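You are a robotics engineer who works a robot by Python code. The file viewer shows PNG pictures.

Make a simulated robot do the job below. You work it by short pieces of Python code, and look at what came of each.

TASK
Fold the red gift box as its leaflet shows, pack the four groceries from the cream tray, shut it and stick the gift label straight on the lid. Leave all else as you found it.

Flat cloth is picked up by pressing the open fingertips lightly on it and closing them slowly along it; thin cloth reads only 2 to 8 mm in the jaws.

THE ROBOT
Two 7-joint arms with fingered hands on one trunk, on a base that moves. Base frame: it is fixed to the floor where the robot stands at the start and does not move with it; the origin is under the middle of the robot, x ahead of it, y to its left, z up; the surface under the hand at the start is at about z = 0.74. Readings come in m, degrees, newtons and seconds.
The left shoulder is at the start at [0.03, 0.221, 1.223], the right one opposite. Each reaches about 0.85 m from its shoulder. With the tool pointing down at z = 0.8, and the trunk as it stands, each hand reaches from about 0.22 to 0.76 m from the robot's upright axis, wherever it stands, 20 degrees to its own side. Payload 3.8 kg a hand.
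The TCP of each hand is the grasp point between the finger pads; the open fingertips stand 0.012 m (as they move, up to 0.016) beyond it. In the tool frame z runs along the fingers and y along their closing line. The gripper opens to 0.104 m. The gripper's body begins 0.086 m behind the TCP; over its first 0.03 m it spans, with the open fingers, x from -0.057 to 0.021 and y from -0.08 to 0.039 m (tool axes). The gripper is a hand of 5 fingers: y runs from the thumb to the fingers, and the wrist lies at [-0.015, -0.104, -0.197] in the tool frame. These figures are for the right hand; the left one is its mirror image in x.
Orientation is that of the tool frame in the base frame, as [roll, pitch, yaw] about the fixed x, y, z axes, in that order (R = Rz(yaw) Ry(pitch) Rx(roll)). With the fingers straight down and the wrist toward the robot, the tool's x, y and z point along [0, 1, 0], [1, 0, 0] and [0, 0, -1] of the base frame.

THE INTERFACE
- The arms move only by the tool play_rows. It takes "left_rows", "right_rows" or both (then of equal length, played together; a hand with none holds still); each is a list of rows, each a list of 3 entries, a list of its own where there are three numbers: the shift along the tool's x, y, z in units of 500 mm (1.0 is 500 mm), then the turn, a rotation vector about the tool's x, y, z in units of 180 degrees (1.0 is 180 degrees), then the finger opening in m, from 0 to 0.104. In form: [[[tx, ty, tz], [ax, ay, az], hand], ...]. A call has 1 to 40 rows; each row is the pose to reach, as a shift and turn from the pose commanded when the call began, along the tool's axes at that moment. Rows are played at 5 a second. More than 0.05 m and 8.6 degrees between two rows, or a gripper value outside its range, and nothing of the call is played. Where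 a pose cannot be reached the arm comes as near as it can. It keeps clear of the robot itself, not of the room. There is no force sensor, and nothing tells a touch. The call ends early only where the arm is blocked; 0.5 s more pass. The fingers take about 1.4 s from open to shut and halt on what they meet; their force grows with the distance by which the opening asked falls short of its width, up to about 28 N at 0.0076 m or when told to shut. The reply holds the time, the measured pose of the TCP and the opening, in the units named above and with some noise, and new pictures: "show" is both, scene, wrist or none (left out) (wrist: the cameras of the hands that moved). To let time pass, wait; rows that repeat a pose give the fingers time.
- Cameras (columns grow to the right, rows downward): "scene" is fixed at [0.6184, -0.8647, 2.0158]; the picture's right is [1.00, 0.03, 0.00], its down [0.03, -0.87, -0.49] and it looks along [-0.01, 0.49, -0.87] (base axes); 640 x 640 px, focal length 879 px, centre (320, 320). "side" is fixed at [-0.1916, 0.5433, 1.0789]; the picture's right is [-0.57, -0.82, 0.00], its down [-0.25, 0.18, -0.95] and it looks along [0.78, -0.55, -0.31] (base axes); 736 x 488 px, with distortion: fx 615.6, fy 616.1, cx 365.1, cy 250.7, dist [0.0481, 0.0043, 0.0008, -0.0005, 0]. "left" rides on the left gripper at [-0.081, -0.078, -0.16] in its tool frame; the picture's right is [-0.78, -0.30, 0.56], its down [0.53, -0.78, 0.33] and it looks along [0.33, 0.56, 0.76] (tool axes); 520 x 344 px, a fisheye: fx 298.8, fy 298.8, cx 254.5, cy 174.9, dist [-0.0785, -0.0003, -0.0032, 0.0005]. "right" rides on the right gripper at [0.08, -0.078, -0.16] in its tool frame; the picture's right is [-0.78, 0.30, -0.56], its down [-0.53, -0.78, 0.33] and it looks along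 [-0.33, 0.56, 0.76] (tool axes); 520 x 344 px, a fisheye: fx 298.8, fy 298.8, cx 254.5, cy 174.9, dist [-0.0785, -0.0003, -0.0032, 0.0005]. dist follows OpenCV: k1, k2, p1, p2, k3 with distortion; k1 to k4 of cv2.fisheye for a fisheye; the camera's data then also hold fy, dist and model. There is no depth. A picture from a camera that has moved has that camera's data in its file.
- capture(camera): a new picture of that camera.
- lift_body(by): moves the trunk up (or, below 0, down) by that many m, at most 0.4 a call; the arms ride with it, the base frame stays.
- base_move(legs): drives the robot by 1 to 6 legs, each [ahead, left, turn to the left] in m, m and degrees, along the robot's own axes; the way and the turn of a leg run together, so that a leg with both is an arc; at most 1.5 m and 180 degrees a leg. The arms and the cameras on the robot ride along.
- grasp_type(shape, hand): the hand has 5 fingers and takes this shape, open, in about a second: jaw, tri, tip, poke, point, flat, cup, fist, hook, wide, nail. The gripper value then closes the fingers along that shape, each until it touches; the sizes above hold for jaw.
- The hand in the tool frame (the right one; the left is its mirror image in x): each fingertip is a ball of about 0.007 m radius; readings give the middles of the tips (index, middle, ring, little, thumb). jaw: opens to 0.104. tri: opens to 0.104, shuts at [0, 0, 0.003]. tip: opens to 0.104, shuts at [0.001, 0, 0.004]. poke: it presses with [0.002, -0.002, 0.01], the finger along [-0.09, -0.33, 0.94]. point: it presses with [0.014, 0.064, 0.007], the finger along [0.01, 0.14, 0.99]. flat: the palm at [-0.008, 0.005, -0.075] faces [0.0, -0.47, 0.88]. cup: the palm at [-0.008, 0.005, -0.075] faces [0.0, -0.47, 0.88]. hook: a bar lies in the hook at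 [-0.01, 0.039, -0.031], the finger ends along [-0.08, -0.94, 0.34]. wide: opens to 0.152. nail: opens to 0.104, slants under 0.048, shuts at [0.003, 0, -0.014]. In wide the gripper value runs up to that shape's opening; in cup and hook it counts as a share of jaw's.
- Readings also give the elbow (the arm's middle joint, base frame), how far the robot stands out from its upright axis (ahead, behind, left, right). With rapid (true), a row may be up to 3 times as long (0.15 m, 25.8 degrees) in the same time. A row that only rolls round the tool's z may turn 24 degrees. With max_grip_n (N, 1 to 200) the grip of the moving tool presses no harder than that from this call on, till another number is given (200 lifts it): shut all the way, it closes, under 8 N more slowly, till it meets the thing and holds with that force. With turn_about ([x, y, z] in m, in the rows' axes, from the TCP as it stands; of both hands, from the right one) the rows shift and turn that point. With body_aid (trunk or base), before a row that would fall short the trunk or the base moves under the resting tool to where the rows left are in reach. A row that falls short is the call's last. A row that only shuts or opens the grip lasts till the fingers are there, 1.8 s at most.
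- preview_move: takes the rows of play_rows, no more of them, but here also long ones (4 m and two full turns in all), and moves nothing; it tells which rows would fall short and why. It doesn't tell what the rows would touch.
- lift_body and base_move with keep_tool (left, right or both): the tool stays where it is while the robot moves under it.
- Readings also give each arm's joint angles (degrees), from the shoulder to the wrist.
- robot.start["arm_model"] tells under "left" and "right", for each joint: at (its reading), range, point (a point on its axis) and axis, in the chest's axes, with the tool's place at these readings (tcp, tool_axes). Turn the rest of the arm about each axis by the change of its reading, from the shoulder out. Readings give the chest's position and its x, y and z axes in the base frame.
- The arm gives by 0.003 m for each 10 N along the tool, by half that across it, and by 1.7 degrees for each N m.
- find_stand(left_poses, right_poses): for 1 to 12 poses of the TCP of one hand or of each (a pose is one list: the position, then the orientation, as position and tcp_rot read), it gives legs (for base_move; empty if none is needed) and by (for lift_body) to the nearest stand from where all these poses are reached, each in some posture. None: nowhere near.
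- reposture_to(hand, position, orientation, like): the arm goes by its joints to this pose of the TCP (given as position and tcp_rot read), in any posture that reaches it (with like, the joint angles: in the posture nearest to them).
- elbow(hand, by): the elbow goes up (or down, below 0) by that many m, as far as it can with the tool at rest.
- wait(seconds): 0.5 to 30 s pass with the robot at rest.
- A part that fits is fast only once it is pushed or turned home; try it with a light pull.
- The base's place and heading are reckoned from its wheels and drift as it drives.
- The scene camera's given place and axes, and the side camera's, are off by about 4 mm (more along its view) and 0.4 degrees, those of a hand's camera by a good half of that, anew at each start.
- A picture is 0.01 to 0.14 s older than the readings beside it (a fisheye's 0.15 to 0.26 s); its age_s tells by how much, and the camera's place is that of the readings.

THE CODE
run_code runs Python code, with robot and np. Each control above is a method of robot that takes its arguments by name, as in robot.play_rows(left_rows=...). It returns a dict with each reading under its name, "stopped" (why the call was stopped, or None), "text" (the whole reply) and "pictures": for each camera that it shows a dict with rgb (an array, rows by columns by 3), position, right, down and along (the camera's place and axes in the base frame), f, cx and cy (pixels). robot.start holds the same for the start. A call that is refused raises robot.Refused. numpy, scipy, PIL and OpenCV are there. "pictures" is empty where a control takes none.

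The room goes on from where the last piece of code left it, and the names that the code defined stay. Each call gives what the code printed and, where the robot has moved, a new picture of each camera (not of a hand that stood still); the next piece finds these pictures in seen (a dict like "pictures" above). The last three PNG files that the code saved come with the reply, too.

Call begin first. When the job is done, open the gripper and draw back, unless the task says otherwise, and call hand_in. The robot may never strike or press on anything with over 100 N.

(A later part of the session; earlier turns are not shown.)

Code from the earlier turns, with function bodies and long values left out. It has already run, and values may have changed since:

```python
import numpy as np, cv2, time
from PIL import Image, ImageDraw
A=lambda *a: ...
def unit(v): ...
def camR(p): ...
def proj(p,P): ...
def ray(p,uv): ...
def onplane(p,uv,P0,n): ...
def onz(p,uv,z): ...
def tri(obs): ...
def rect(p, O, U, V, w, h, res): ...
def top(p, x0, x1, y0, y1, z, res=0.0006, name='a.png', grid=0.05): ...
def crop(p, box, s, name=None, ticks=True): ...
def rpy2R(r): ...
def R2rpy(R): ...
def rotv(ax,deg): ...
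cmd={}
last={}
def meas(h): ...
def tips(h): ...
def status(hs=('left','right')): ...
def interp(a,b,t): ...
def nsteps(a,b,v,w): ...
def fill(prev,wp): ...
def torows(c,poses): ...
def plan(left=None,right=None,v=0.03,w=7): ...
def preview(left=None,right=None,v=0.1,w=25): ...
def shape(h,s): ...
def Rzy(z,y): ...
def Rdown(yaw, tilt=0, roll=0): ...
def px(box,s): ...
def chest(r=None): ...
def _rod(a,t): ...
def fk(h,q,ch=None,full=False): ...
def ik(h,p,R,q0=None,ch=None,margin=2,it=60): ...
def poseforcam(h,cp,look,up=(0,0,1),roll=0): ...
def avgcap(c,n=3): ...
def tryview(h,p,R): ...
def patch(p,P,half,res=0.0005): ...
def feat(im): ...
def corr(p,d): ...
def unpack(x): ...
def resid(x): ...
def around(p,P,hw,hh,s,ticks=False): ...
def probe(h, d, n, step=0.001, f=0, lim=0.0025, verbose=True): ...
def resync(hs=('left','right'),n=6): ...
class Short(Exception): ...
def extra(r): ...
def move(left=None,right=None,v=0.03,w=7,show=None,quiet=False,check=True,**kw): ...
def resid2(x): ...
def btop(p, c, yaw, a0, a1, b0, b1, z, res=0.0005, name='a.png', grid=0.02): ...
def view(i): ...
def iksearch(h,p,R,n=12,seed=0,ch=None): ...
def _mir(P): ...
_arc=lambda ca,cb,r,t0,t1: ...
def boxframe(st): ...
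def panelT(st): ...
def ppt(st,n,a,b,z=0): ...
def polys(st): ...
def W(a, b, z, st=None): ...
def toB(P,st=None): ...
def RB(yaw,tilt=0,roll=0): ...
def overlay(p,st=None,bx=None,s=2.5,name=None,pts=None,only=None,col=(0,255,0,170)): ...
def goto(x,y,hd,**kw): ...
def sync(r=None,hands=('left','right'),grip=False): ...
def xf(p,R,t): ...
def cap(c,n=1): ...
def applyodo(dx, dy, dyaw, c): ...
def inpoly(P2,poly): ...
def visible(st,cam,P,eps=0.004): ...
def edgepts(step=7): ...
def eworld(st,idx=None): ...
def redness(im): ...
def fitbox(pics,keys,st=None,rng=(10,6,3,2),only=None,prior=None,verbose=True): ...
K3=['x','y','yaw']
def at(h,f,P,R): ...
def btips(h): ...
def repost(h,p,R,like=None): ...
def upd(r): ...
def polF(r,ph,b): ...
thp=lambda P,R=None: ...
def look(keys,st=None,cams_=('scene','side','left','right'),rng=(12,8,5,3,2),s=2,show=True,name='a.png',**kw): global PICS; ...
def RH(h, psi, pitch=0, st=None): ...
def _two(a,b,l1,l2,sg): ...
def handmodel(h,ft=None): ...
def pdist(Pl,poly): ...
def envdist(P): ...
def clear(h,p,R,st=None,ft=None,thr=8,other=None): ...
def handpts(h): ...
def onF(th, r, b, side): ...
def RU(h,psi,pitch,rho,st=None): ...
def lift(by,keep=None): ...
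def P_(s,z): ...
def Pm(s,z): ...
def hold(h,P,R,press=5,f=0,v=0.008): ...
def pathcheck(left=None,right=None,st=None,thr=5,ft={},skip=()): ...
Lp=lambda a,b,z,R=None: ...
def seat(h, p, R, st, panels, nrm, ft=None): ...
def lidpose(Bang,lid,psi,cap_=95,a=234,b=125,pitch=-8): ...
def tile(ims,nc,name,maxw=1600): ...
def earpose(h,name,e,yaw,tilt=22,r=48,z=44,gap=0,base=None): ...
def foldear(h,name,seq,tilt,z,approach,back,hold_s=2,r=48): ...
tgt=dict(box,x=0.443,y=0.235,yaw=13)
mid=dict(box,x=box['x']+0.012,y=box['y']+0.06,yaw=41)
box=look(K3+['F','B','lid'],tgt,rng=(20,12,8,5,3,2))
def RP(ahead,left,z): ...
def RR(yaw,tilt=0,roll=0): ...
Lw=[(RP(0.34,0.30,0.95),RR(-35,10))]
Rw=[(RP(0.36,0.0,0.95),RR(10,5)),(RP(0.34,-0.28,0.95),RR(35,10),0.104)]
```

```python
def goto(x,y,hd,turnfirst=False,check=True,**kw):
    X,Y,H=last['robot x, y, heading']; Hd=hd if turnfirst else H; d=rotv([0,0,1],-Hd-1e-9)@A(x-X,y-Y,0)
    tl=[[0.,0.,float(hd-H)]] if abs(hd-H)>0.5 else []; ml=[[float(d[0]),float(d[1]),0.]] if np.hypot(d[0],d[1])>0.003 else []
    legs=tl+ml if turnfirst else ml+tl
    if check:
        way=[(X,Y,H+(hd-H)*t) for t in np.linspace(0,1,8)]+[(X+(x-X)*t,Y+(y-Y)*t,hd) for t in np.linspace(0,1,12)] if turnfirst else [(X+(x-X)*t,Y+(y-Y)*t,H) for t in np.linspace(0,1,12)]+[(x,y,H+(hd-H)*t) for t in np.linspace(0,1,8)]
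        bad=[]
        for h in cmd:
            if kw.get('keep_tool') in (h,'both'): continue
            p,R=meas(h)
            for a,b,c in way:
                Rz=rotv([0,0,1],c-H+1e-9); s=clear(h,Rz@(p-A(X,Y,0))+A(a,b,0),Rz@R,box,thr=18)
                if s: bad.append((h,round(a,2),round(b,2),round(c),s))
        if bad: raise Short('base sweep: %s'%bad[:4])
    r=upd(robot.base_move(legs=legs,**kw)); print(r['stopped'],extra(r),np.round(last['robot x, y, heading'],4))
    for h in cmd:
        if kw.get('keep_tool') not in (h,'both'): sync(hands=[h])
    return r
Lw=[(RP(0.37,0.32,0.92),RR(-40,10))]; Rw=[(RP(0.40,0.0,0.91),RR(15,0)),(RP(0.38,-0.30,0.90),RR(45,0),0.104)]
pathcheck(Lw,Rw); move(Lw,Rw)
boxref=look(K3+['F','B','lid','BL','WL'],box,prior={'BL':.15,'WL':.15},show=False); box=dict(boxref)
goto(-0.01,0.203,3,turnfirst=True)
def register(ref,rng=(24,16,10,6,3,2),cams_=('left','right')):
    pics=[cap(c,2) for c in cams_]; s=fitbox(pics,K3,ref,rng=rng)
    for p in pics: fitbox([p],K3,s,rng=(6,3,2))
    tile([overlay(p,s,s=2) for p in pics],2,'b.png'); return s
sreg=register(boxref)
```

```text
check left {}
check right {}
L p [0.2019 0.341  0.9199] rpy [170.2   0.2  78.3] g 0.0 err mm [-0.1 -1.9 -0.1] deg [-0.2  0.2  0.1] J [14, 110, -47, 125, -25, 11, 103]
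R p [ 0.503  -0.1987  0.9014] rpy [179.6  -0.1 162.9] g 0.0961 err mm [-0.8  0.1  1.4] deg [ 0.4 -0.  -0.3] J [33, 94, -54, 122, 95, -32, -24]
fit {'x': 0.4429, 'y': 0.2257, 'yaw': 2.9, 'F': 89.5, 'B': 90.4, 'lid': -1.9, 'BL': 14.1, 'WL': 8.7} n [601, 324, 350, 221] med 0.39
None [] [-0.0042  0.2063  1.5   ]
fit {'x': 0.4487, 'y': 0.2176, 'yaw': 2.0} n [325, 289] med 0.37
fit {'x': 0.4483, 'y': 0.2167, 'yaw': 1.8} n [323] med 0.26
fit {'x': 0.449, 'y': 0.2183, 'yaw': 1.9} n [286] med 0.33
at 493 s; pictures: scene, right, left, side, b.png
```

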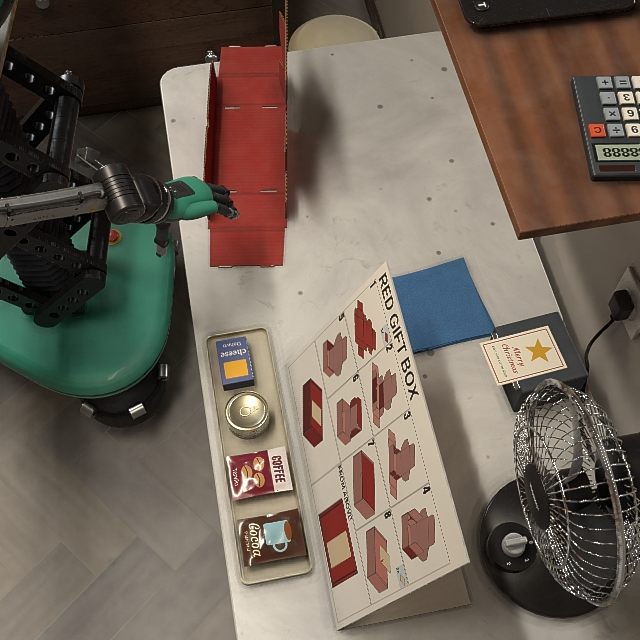

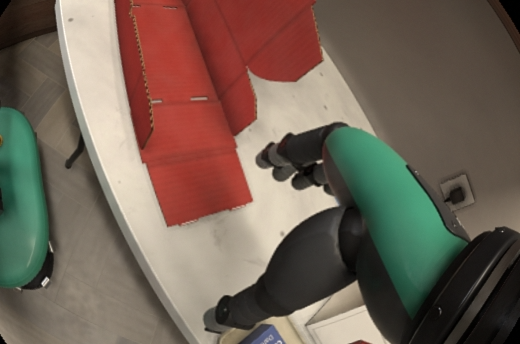

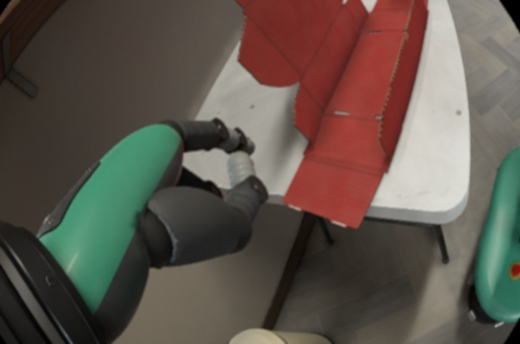

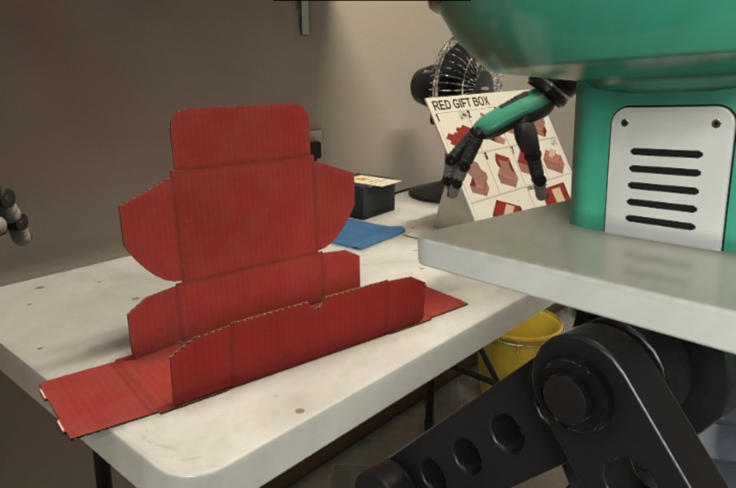

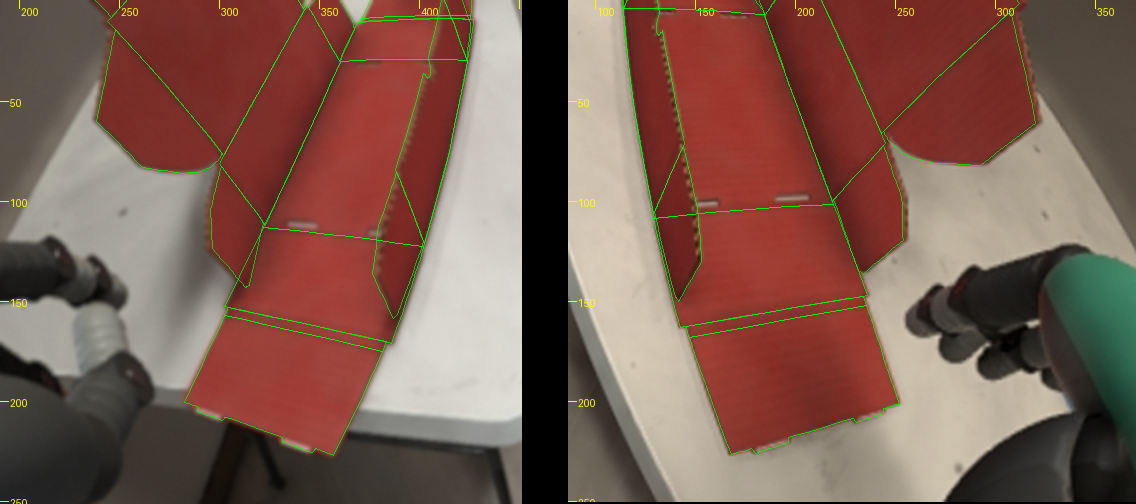

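```python
def fixodo(ref,s): applyodo(ref['x']-s['x'],ref['y']-s['y'],ref['yaw']-s['yaw'],(s['x'],s['y'])); print(np.round(last['robot x, y, heading'],4))
fixodo(boxref,sreg)
shape('left','wide'); shape('right','wide')
WIDE={'left':{},'right':{}}; ims=[]
for g in (0.152,0.135,0.12,0.10,0.08,0.06,0.04,0.025):
    move(left=[(None,None,g)],right=[(None,None,g)],quiet=True,max_grip_n=28)
    for h in WIDE: WIDE[h][g]=A(last[h+'_fingertips'])
    print(g,last['left_grip_width'],last['left_fingertips'])
    p,R=meas('right'); res=0.0005; sdp=cap('side',2)
    im=Image.fromarray(rect(sdp,p+R@A(0.003,0.10,-0.12),-R[:,1],R[:,2],0.2,0.14,res)); d=ImageDraw.Draw(im,'RGBA')
    N,P,Rr_=handmodel('right')
    for n,q,r_ in zip(N,P,Rr_):
        if n[:2] in('th','in'): x,y=(0.10-q[1])/res,(q[2]+0.12)/res; d.ellipse([x-2,y-2,x+2,y+2],fill=(0,255,255,255))
    ims.append(im)
tile(ims,4,'a.png')
```

```text
[-0.0098  0.2068  2.4354]
0.152 0.1521 [[-0.0062, 0.0826, -0.0138], [0.0114, 0.0831, -0.0124], [0.0288, 0.0832, -0.0169], [0.0461, 0.0769, -0.0367], [0.0006, -0.0828, -0.0149]]
0.135 0.1359 [[-0.006, 0.0721, -0.0065], [0.0102, 0.0745, -0.0053], [0.0279, 0.0744, -0.0099], [0.044, 0.0687, -0.0275], [-0.0001, -0.0727, -0.007]]
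0.12 0.1189 [[-0.0066, 0.0638, -0.001], [0.0105, 0.066, -0.0011], [0.0275, 0.0683, -0.0043], [0.043, 0.0641, -0.0238], [0.0004, -0.0642, -0.0013]]
0.1 0.0947 [[-0.0059, 0.0523, 0.0045], [0.0112, 0.0576, 0.0033], [0.0263, 0.0578, -0.0003], [0.0415, 0.0532, -0.017], [0.0, -0.0576, 0.0022]]
0.08 0.0778 [[-0.0053, 0.0469, 0.0044], [0.0108, 0.0471, 0.0044], [0.0269, 0.0478, 0.0007], [0.0417, 0.0468, -0.0134], [0.0001, -0.0475, 0.0027]]
0.06 0.0594 [[-0.0065, 0.0368, 0.004], [0.0108, 0.0371, 0.0031], [0.0269, 0.0384, -0.0006], [0.0427, 0.0404, -0.0113], [0.0001, -0.038, 0.0025]]
0.04 0.0376 [[-0.0062, 0.0256, 0.0043], [0.0111, 0.0265, 0.0048], [0.0266, 0.0274, 0.0005], [0.0428, 0.0299, -0.0125], [0.001, -0.0236, 0.0023]]
0.025 0.0248 [[-0.0057, 0.0191, 0.0042], [0.0105, 0.0195, 0.0034], [0.0274, 0.0212, -0.0001], [0.0434, 0.0222, -0.0123], [-0.0001, -0.0214, 0.0025]]
at 507 s; pictures: scene, right, left, side, a.png
```

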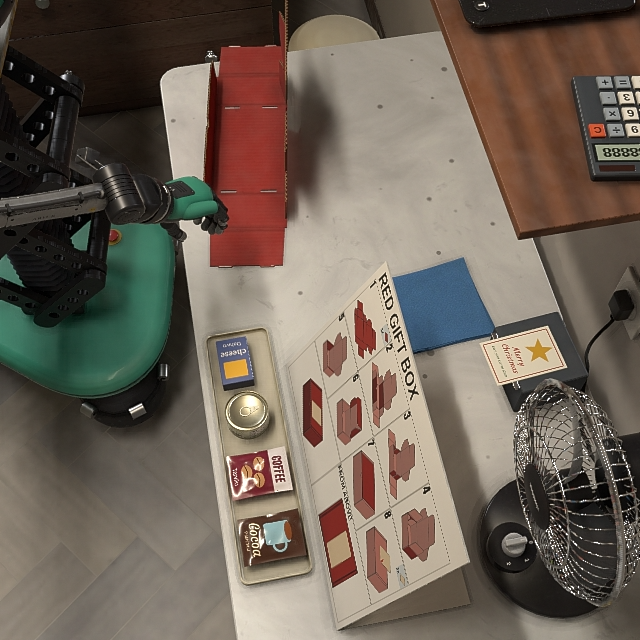

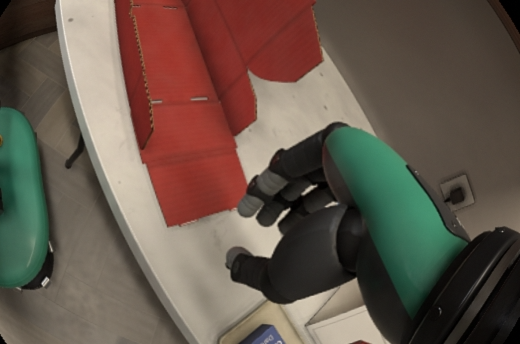

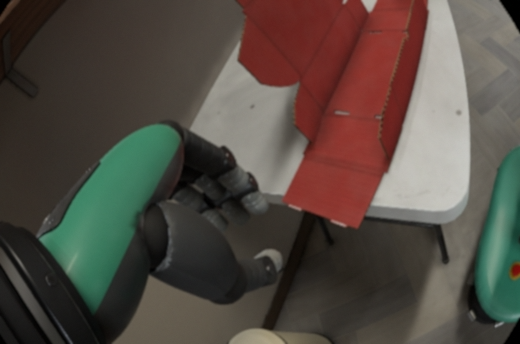

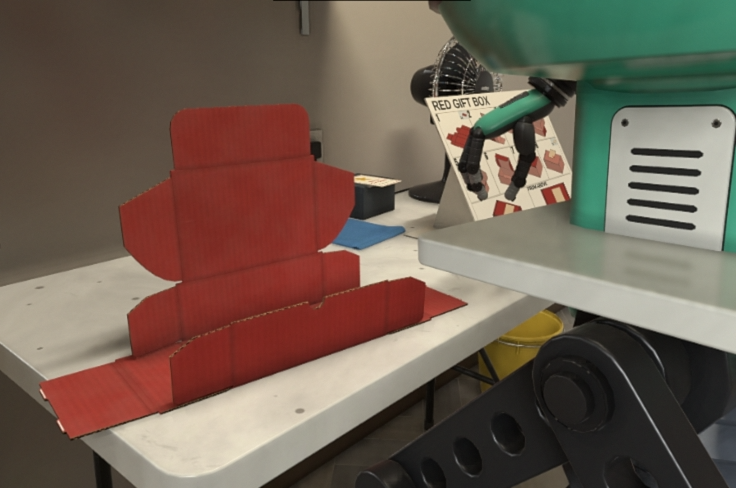

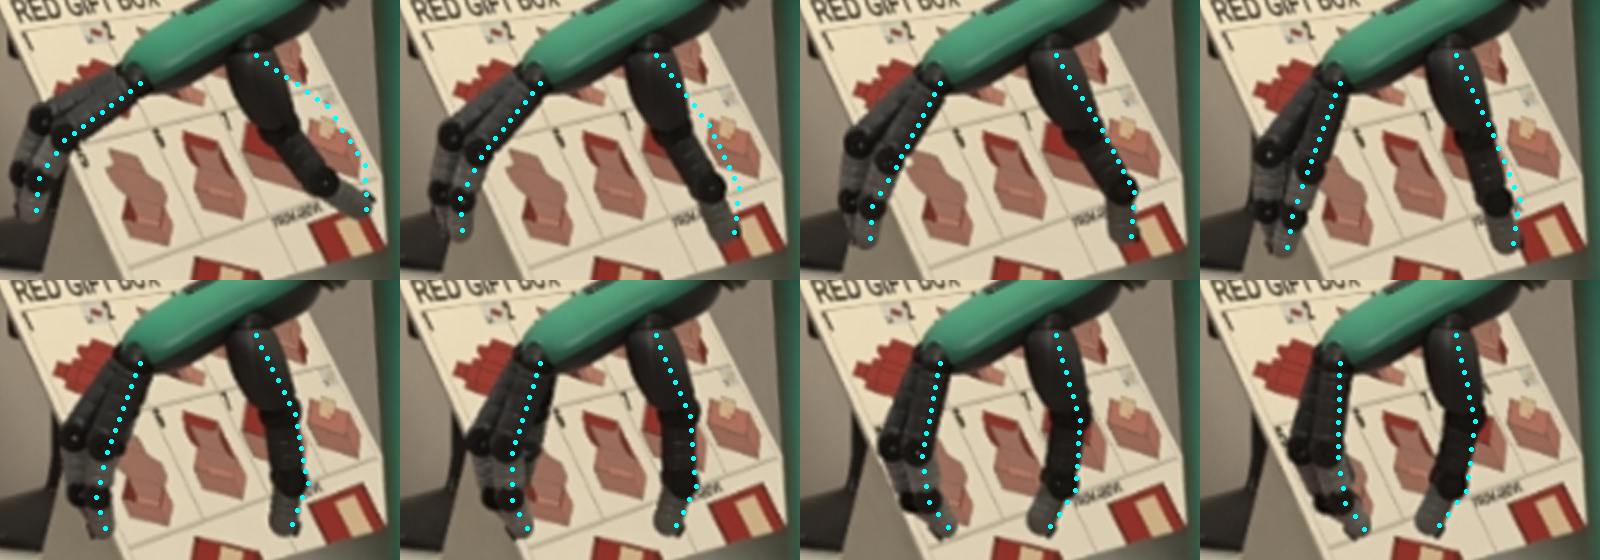

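```python
shape('left','jaw'); shape('right','jaw')
move(left=[(None,None,0.04)],right=[(None,None,0.104)],quiet=True)
def earpose(h,name,e,R,f,r=48,z=48,gap=0,base=None):
    s2=dict(base or box); s2[name]=e; sa=-1 if name[0]=='F' else 1; sb=1 if name[1]=='L' else -1
    n=panelT(s2)[name][0][:,2]; ix=A(last[h+'_fingertips'])[f]
    return ppt(s2,name,sa*(68+z),sb*(106+r),-9-gap)-R@ix,R,s2
Re=RU('left',0,45,0)
Rr=RB(90,-2)
Rw=[(W(-15,-130,130),RB(75)),at('right',0,W(-10,38,110),Rr),at('right',0,W(-10,38,35),Rr)]
pathcheck(right=Rw); move(right=Rw)
hold('right',W(-10,38,10.3),Rr,press=8); print(btips('right'))
box=look(K3,box,show=False)
for e in (14,30,50,70,90,110,124):
    p,R,s2=earpose('left','BL',e,Re,0); print(e,np.round(toB(p+R@A(last['left_fingertips'])[0])),clear('left',p,R,s2,thr=10,other=meas('right')))
for e in (0,20,40,60,80,100,124):
    p,R,s2=earpose('left','FL',e,Re,4,base=dict(box,BL=95)); print(e,np.round(toB(p+R@A(last['left_fingertips'])[4])),clear('left',p,R,s2,thr=10,other=meas('right')))
```

```text
check right {}
R p [0.4396 0.2051 0.781 ] rpy [-178.1   -0.3 -177.1] g 0.0986 err mm [-0.5 -0.6  0.7] deg [0.1 0.3 0. ] J [48, 28, -65, 81, 79, -60, -54]
R p [0.4399 0.2066 0.7536] rpy [-179.2    0.4 -176.9] g 0.0972 err mm [-0.2  0.9  6. ] deg [ 1.2 -0.3  0.2] J [46, 26, -65, 76, 80, -57, -58]
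[[-10.3  38.9   9.4]
 [  6.   39.5   9.6]
 [ 23.8  39.9  12.6]
 [ 38.8  38.7  31.2]
 [ -3.1 -79.   11.8]]
fit {'x': 0.4424, 'y': 0.2242, 'yaw': 2.9} n [630, 321, 268, 230] med 0.44
14 [ 66. 155.  48.] BL:indextip+1,middletip+3,ringtip+10
30 [ 53. 152.  48.] BL:indextip+1,middletip+6
50 [ 38. 144.  48.] BL:indextip+0,middletip+9
70 [ 27. 131.  48.] BL:indextip+0
90 [ 21. 115.  48.] BL:indextip+1,index2+8
110 [21. 98. 48.] BL:indextip+0,index2+4
124 [24. 87. 48.] BL:index2+1,indextip+1,middle2+10
0 [-79. 154.  48.] FL:thtip-1
20 [-62. 154.  48.] FL:thtip+0
40 [-46. 149.  48.] FL:thtip+0
60 [-33. 138.  48.] FL:thtip-1
80 [-24. 123.  49.] FL:thtip-1 | BL:indextip+8
100 [-21. 107.  49.] FL:thtip+0,th2+8 | BL:indextip-8,index2-2,middletip+3
124 [-25.  87.  49.] FL:thtip+0,th2+2 | BL:middle2-9,middletip-8,index2-7
at 516 s; pictures: scene, right, left, side
```

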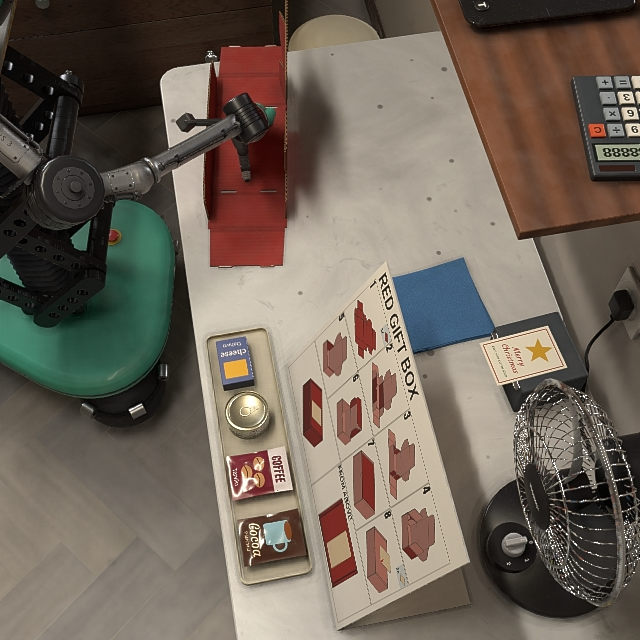

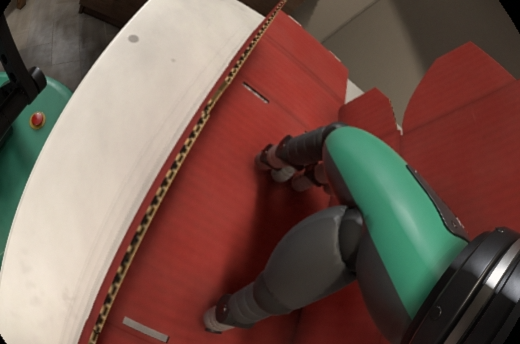

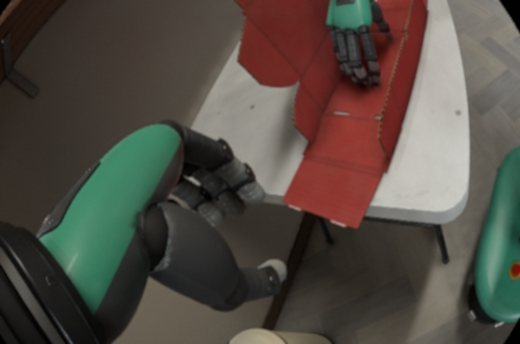

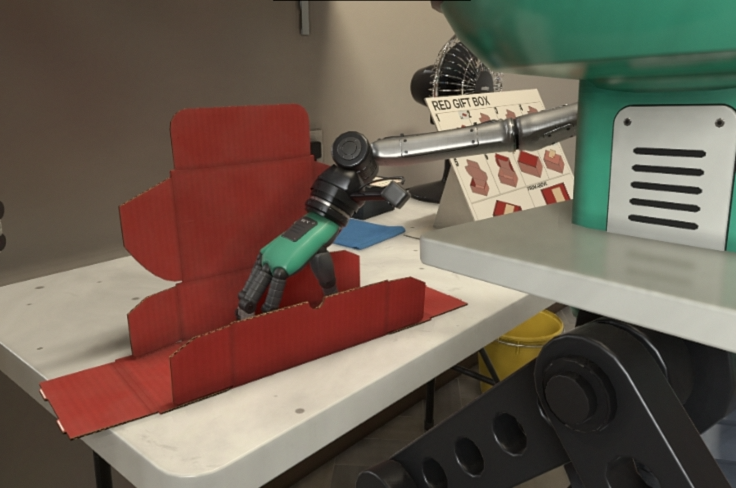

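```python
p=cmd['right'][0]
move(right=[(p+A(0,0,0.012),),(p+A(0,0,0.012),RB(90,1.0)),(p+A(0,0,-0.0005),)],v=0.006); print(btips('right'))
box=look(K3,box,show=False)
p0=earpose('left','BL',14,Re,0,gap=9)[0]; dW=lambda a,b,z:W(a,b,z)-W(0,0,0)
Lw=[(p0+dW(-20,110,70),Re),(p0+dW(0,45,10),Re),(p0,Re)]
pathcheck(left=Lw); move(left=Lw)
move(left=[earpose('left','BL',e,Re,0)[:2] for e in (14,26,38,50)],v=0.004); status(['right'])
st=look(K3+['BL','B','lid'],dict(box,BL=44,B=95),prior={'BL':.1})
```

```text
R p [0.4402 0.2067 0.7531] rpy [ 178.6    0.3 -177.1] g 0.1027 err mm [0.1 1.  6. ] deg [ 0.4 -0.3  0. ] J [45, 27, -65, 76, 83, -56, -61]
[[ -9.3  40.6  11.2]
 [  7.6  41.6  10.6]
 [ 24.8  41.4  14.3]
 [ 39.9  39.4  32.8]
 [ -4.1 -77.1   9.8]]
fit {'x': 0.442, 'y': 0.2244, 'yaw': 2.9} n [632, 326, 274, 215] med 0.43
check left {}
L p [0.4807 0.3901 0.7887] rpy [179.9  45.1  92.5] g 0.0411 err mm [-0.6  0.1  0.9] deg [-0.1 -0.1 -0.3] J [57, 58, -94, 89, -11, 4, 136]
L p [0.4444 0.3768 0.788 ] rpy [179.8  45.   92.6] g 0.0415 err mm [-0.8  1.9  0.5] deg [ 0.  -0.1 -0.2] J [51, 62, -90, 97, -12, -1, 133]
R p [0.4414 0.2057 0.7539] rpy [ 178.4    0.1 -176.9] g 0.0956 err mm [ 1.3 -0.1  6.8] deg [ 0.6 -0.1  0.2] J [45, 27, -65, 76, 83, -56, -61]
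fit {'x': 0.4413, 'y': 0.2234, 'yaw': 3.3, 'BL': 44.7, 'B': 99.0, 'lid': -9.3} n [628, 326, 260, 207] med 0.51
at 527 s; pictures: scene, right, left, side, a.png
```

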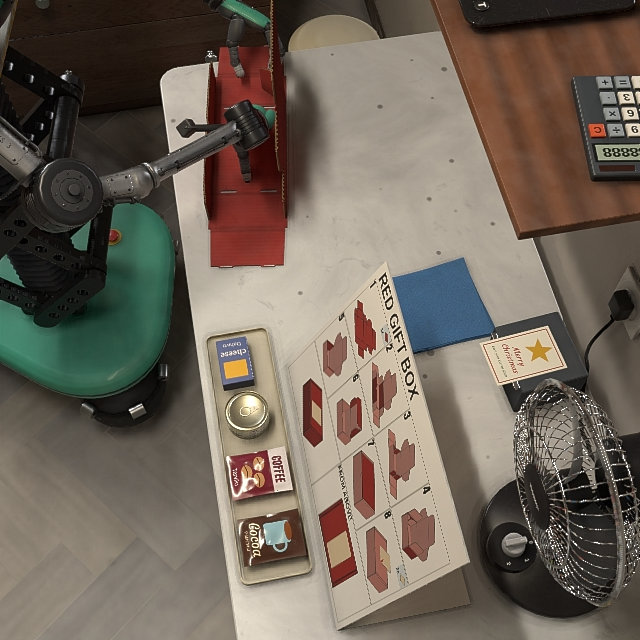

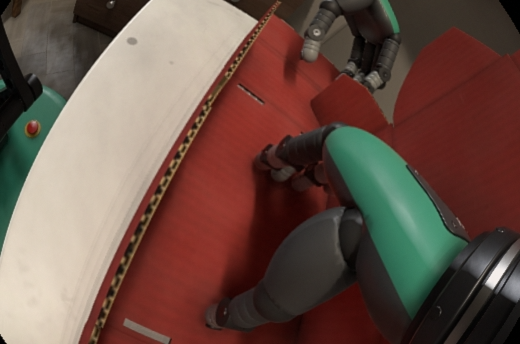

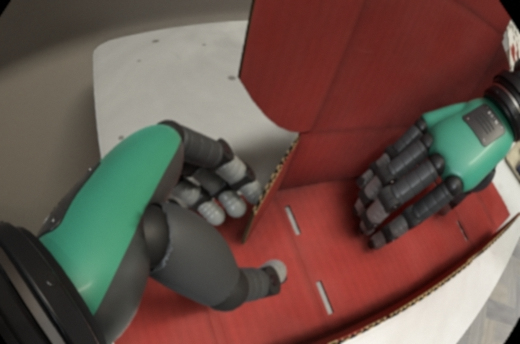

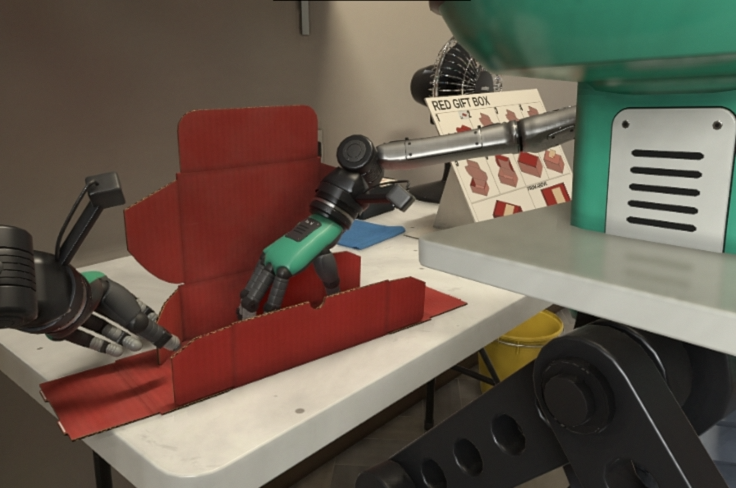

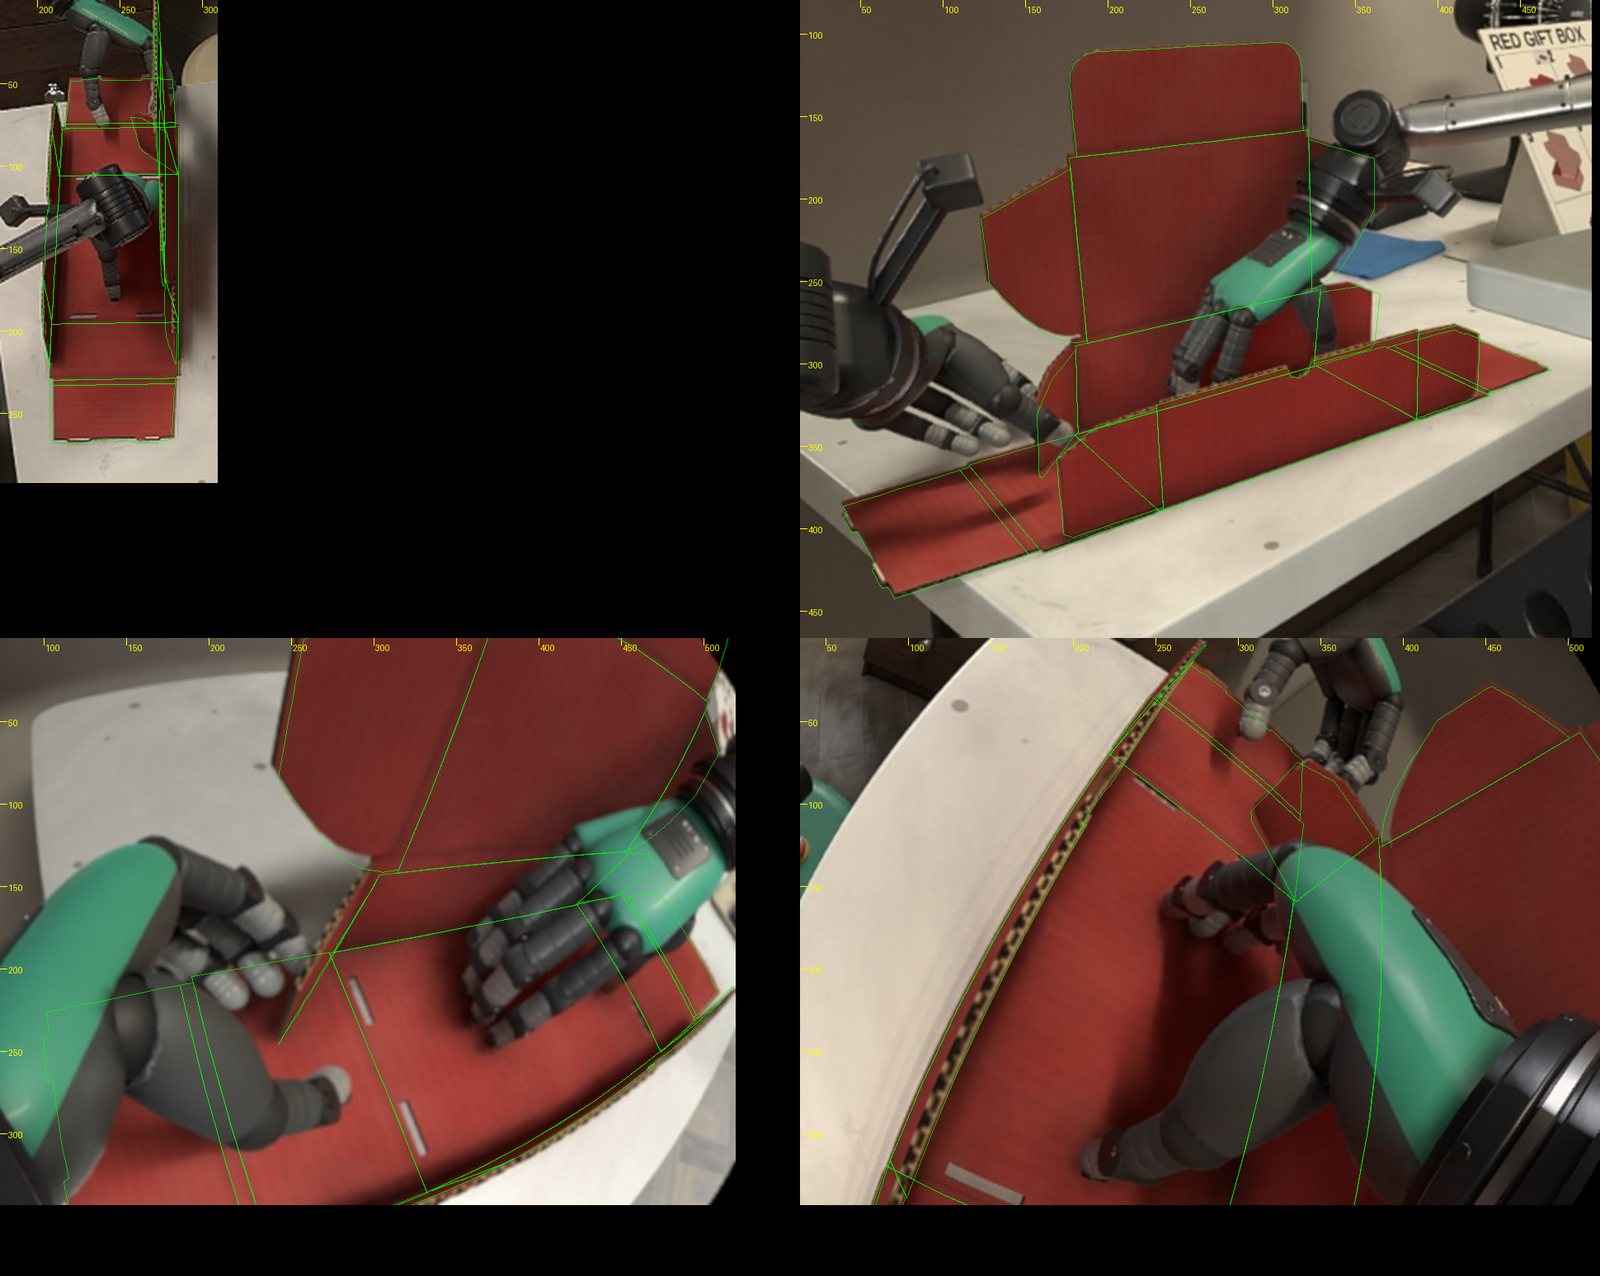

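```python
import inspect
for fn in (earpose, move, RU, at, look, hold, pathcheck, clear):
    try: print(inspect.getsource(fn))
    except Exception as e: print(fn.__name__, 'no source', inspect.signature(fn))
print(box); print(st)
status()
```

```text
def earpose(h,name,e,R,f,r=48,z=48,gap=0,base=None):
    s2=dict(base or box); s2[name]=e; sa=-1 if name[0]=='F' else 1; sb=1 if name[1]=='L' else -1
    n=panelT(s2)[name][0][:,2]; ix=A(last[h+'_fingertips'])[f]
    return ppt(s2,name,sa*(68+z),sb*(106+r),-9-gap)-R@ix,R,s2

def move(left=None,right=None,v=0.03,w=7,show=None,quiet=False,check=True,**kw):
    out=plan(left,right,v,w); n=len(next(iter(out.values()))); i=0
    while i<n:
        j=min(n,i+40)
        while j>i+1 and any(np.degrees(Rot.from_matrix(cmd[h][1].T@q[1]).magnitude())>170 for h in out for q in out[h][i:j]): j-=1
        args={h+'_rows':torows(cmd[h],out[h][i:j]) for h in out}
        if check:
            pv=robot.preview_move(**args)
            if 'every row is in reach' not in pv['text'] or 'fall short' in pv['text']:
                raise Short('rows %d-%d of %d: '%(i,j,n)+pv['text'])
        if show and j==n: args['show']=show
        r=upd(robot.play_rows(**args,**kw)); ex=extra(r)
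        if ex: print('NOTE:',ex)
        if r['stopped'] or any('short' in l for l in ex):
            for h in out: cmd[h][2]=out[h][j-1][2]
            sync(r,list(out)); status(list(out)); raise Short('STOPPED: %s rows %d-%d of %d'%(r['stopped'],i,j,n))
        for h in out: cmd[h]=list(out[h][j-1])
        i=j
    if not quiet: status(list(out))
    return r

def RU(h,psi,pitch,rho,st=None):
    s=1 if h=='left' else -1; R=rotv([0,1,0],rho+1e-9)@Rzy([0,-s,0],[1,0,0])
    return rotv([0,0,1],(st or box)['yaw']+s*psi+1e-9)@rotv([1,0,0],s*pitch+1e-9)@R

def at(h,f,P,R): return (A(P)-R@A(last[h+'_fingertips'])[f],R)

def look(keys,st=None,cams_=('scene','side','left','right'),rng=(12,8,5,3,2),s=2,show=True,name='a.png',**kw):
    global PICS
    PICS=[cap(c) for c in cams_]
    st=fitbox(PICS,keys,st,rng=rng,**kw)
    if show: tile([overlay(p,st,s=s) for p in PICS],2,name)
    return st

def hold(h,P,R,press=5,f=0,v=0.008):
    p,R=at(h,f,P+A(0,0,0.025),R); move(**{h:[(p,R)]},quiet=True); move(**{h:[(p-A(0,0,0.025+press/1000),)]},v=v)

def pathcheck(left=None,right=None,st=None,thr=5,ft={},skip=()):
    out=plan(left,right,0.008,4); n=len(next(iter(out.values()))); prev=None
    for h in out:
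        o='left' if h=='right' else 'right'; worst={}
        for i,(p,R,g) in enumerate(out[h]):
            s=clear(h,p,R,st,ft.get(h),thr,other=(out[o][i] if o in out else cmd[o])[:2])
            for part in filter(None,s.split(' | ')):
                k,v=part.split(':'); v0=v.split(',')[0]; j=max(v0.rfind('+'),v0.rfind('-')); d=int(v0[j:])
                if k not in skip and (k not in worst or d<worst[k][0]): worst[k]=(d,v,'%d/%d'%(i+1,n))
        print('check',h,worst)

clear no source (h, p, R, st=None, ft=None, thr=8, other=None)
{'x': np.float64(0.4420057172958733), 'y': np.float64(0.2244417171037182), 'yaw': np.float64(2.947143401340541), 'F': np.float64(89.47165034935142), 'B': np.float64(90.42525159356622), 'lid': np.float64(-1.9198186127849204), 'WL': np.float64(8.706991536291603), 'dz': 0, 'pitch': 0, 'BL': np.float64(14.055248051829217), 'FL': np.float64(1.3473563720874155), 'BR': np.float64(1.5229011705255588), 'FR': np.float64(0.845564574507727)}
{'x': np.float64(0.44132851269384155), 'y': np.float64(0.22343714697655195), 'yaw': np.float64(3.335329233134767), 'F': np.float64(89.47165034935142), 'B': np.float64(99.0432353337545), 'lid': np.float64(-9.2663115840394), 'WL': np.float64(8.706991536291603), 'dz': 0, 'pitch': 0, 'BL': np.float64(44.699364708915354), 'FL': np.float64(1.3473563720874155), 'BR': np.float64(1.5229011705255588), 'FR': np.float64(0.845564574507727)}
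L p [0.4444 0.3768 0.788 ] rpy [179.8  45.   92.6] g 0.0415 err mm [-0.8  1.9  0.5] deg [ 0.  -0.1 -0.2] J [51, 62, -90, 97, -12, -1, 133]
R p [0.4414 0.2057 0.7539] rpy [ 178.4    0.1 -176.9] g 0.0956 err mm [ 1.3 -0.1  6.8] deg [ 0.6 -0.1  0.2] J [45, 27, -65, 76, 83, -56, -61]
at 527 s; pictures: none, as the robot has not moved
```

```python
Re=RU('left',0,45,0)
wp=[earpose('left','BL',e,Re,0)[:2] for e in (62,75,90,105,115,124)]
pathcheck(left=wp,st={**box,'BL':130})
move(left=wp[:3],v=0.004)
st=look(K3+['B','lid','BL'],{**st,'BL':88},prior={'BL':.15}); print(st)
```

```text
check left {}
L p [0.4281 0.3458 0.7868] rpy [179.9  45.1  92.6] g 0.0408 err mm [-0.4  0.1  0.4] deg [-0.1 -0.1 -0.2] J [48, 60, -89, 101, -12, -7, 132]
fit {'x': 0.4413, 'y': 0.2245, 'yaw': 3.5, 'B': 93.2, 'lid': -4.2, 'BL': 89.8} n [648, 323, 148, 227] med 0.50
{'x': np.float64(0.4413066238381339), 'y': np.float64(0.22447936813336106), 'yaw': np.float64(3.5234867680681954), 'F': np.float64(89.47165034935142), 'B': np.float64(93.15944752398512), 'lid': np.float64(-4.186968152919372), 'WL': np.float64(8.706991536291603), 'dz': 0, 'pitch': 0, 'BL': np.float64(89.83214055845194), 'FL': np.float64(1.3473563720874155), 'BR': np.float64(1.5229011705255588), 'FR': np.float64(0.845564574507727)}
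at 532 s; pictures: scene, left, side, a.png
```

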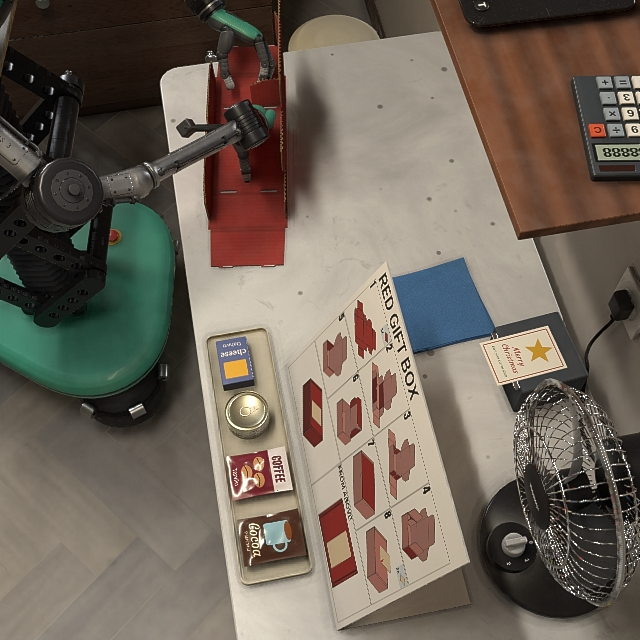

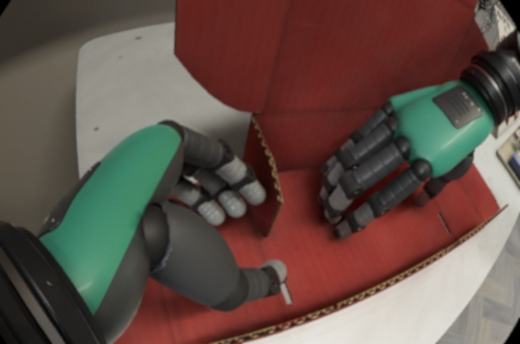

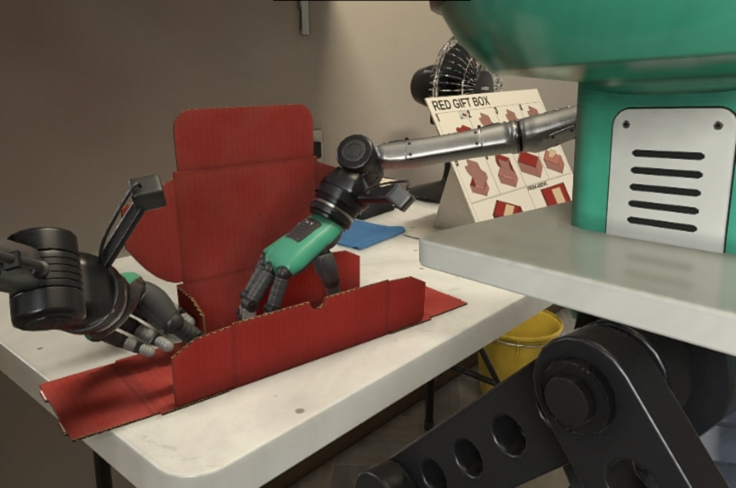

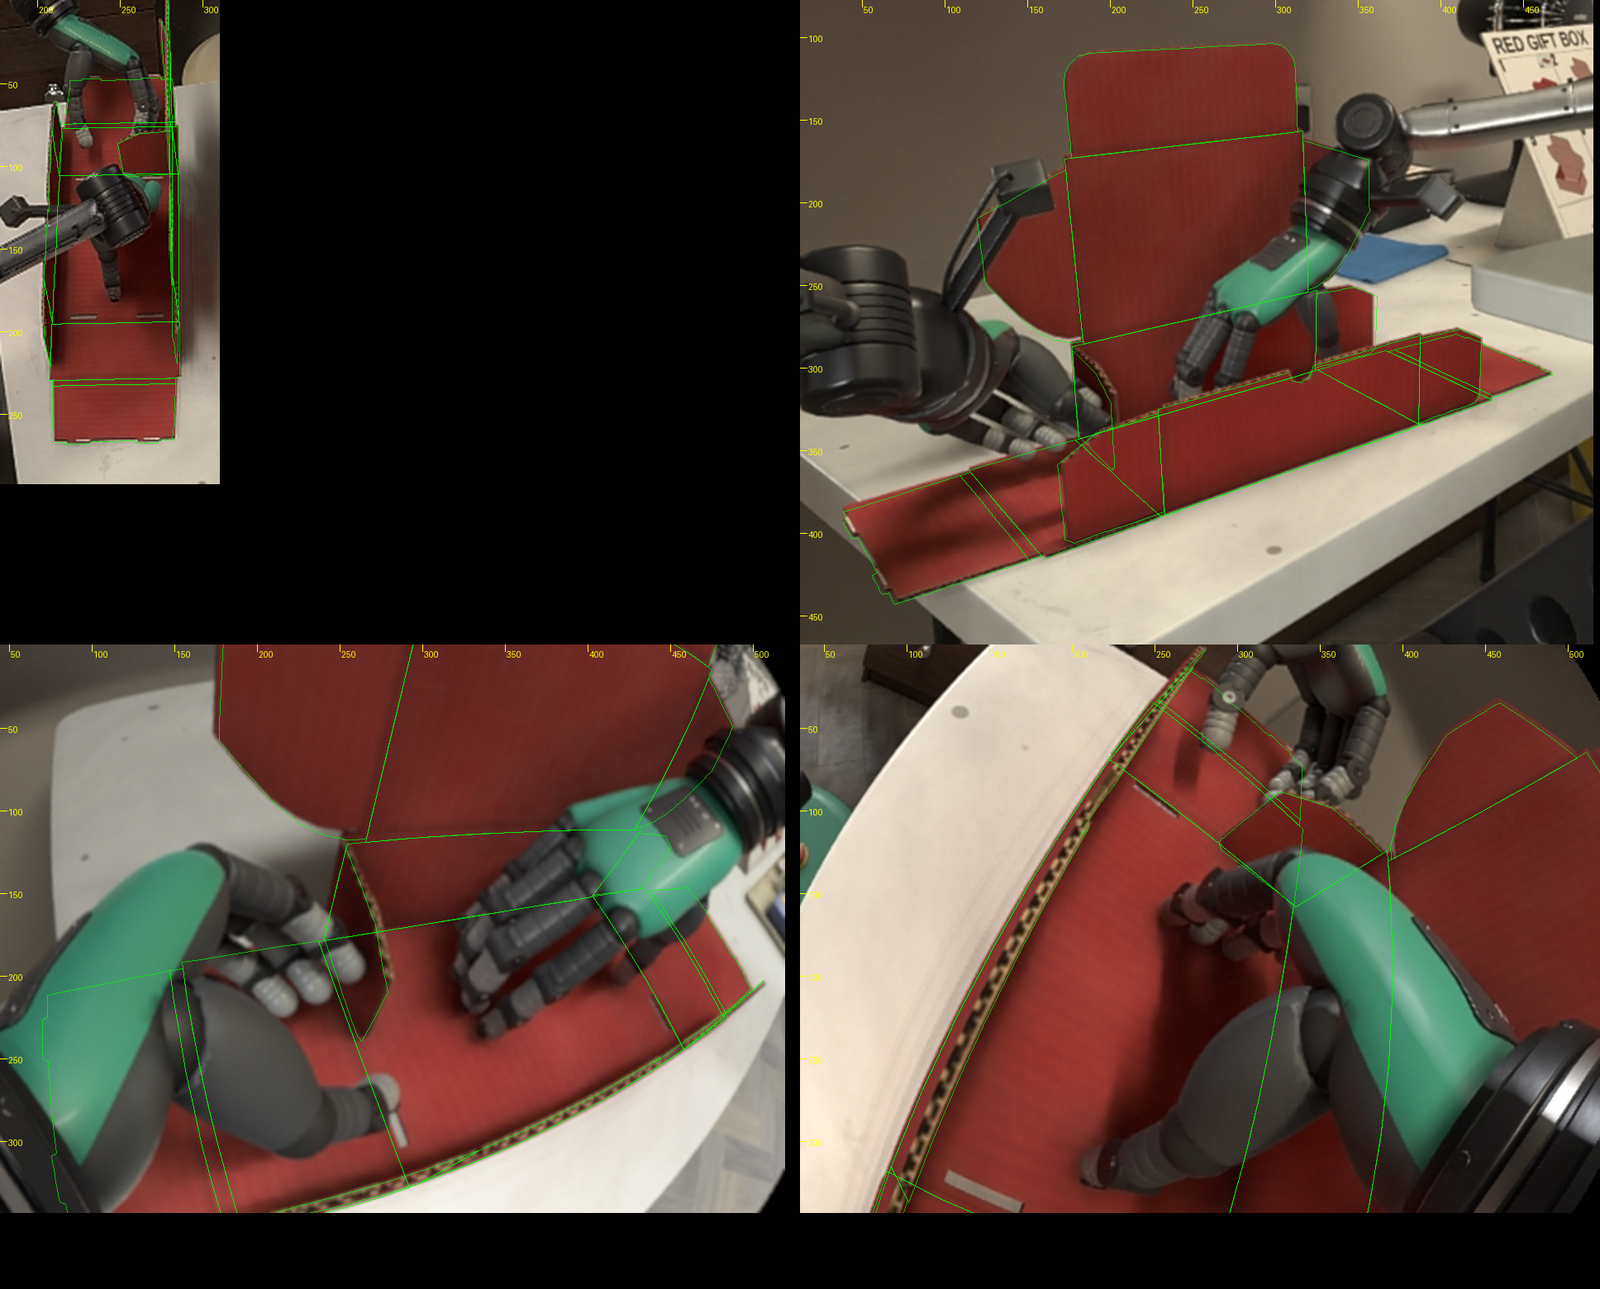

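```python
wp=[earpose('left','BL',e,Re,0)[:2] for e in (105,115,121)]
move(left=wp,v=0.004)
robot.wait(seconds=1.0)
st=look(K3+['B','lid','BL'],{**st,'BL':120},prior={'BL':.15},show=False); print(st['BL'])
move(left=[earpose('left','BL',e,Re,0)[:2] for e in (105,90,75)],v=0.008)
st=look(K3+['B','lid','BL','F'],{**st,'BL':95},prior={'BL':.15}); print(st)
```

```text
L p [0.4332 0.3201 0.788 ] rpy [-179.9   45.1   92.7] g 0.0398 err mm [0.1 0.3 1.3] deg [-0.1  0.1 -0.3] J [50, 57, -91, 101, -10, -10, 130]
fit {'x': 0.4411, 'y': 0.2245, 'yaw': 3.5, 'B': 89.2, 'lid': -2.2, 'BL': 122.2} n [593, 299, 207, 210] med 0.48
122.24806977967883
L p [0.4325 0.3584 0.7879] rpy [179.9  45.1  92.6] g 0.0424 err mm [-0.1 -1.1  0.7] deg [-0.1 -0.1 -0.2] J [48, 62, -89, 100, -10, -4, 130]
fit {'x': 0.4415, 'y': 0.2237, 'yaw': 3.7, 'B': 88.8, 'lid': 0.2, 'BL': 87.9, 'F': 89.7} n [642, 318, 261, 225] med 0.49
{'x': np.float64(0.4415337325167807), 'y': np.float64(0.22373592084976773), 'yaw': np.float64(3.6826315355259798), 'F': np.float64(89.65891586548696), 'B': np.float64(88.76493801119648), 'lid': np.float64(0.17578775151204848), 'WL': np.float64(8.706991536291603), 'dz': 0, 'pitch': 0, 'BL': np.float64(87.90121869075143), 'FL': np.float64(1.3473563720874155), 'BR': np.float64(1.5229011705255588), 'FR': np.float64(0.845564574507727)}
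at 542 s; pictures: scene, left, side, a.png
```

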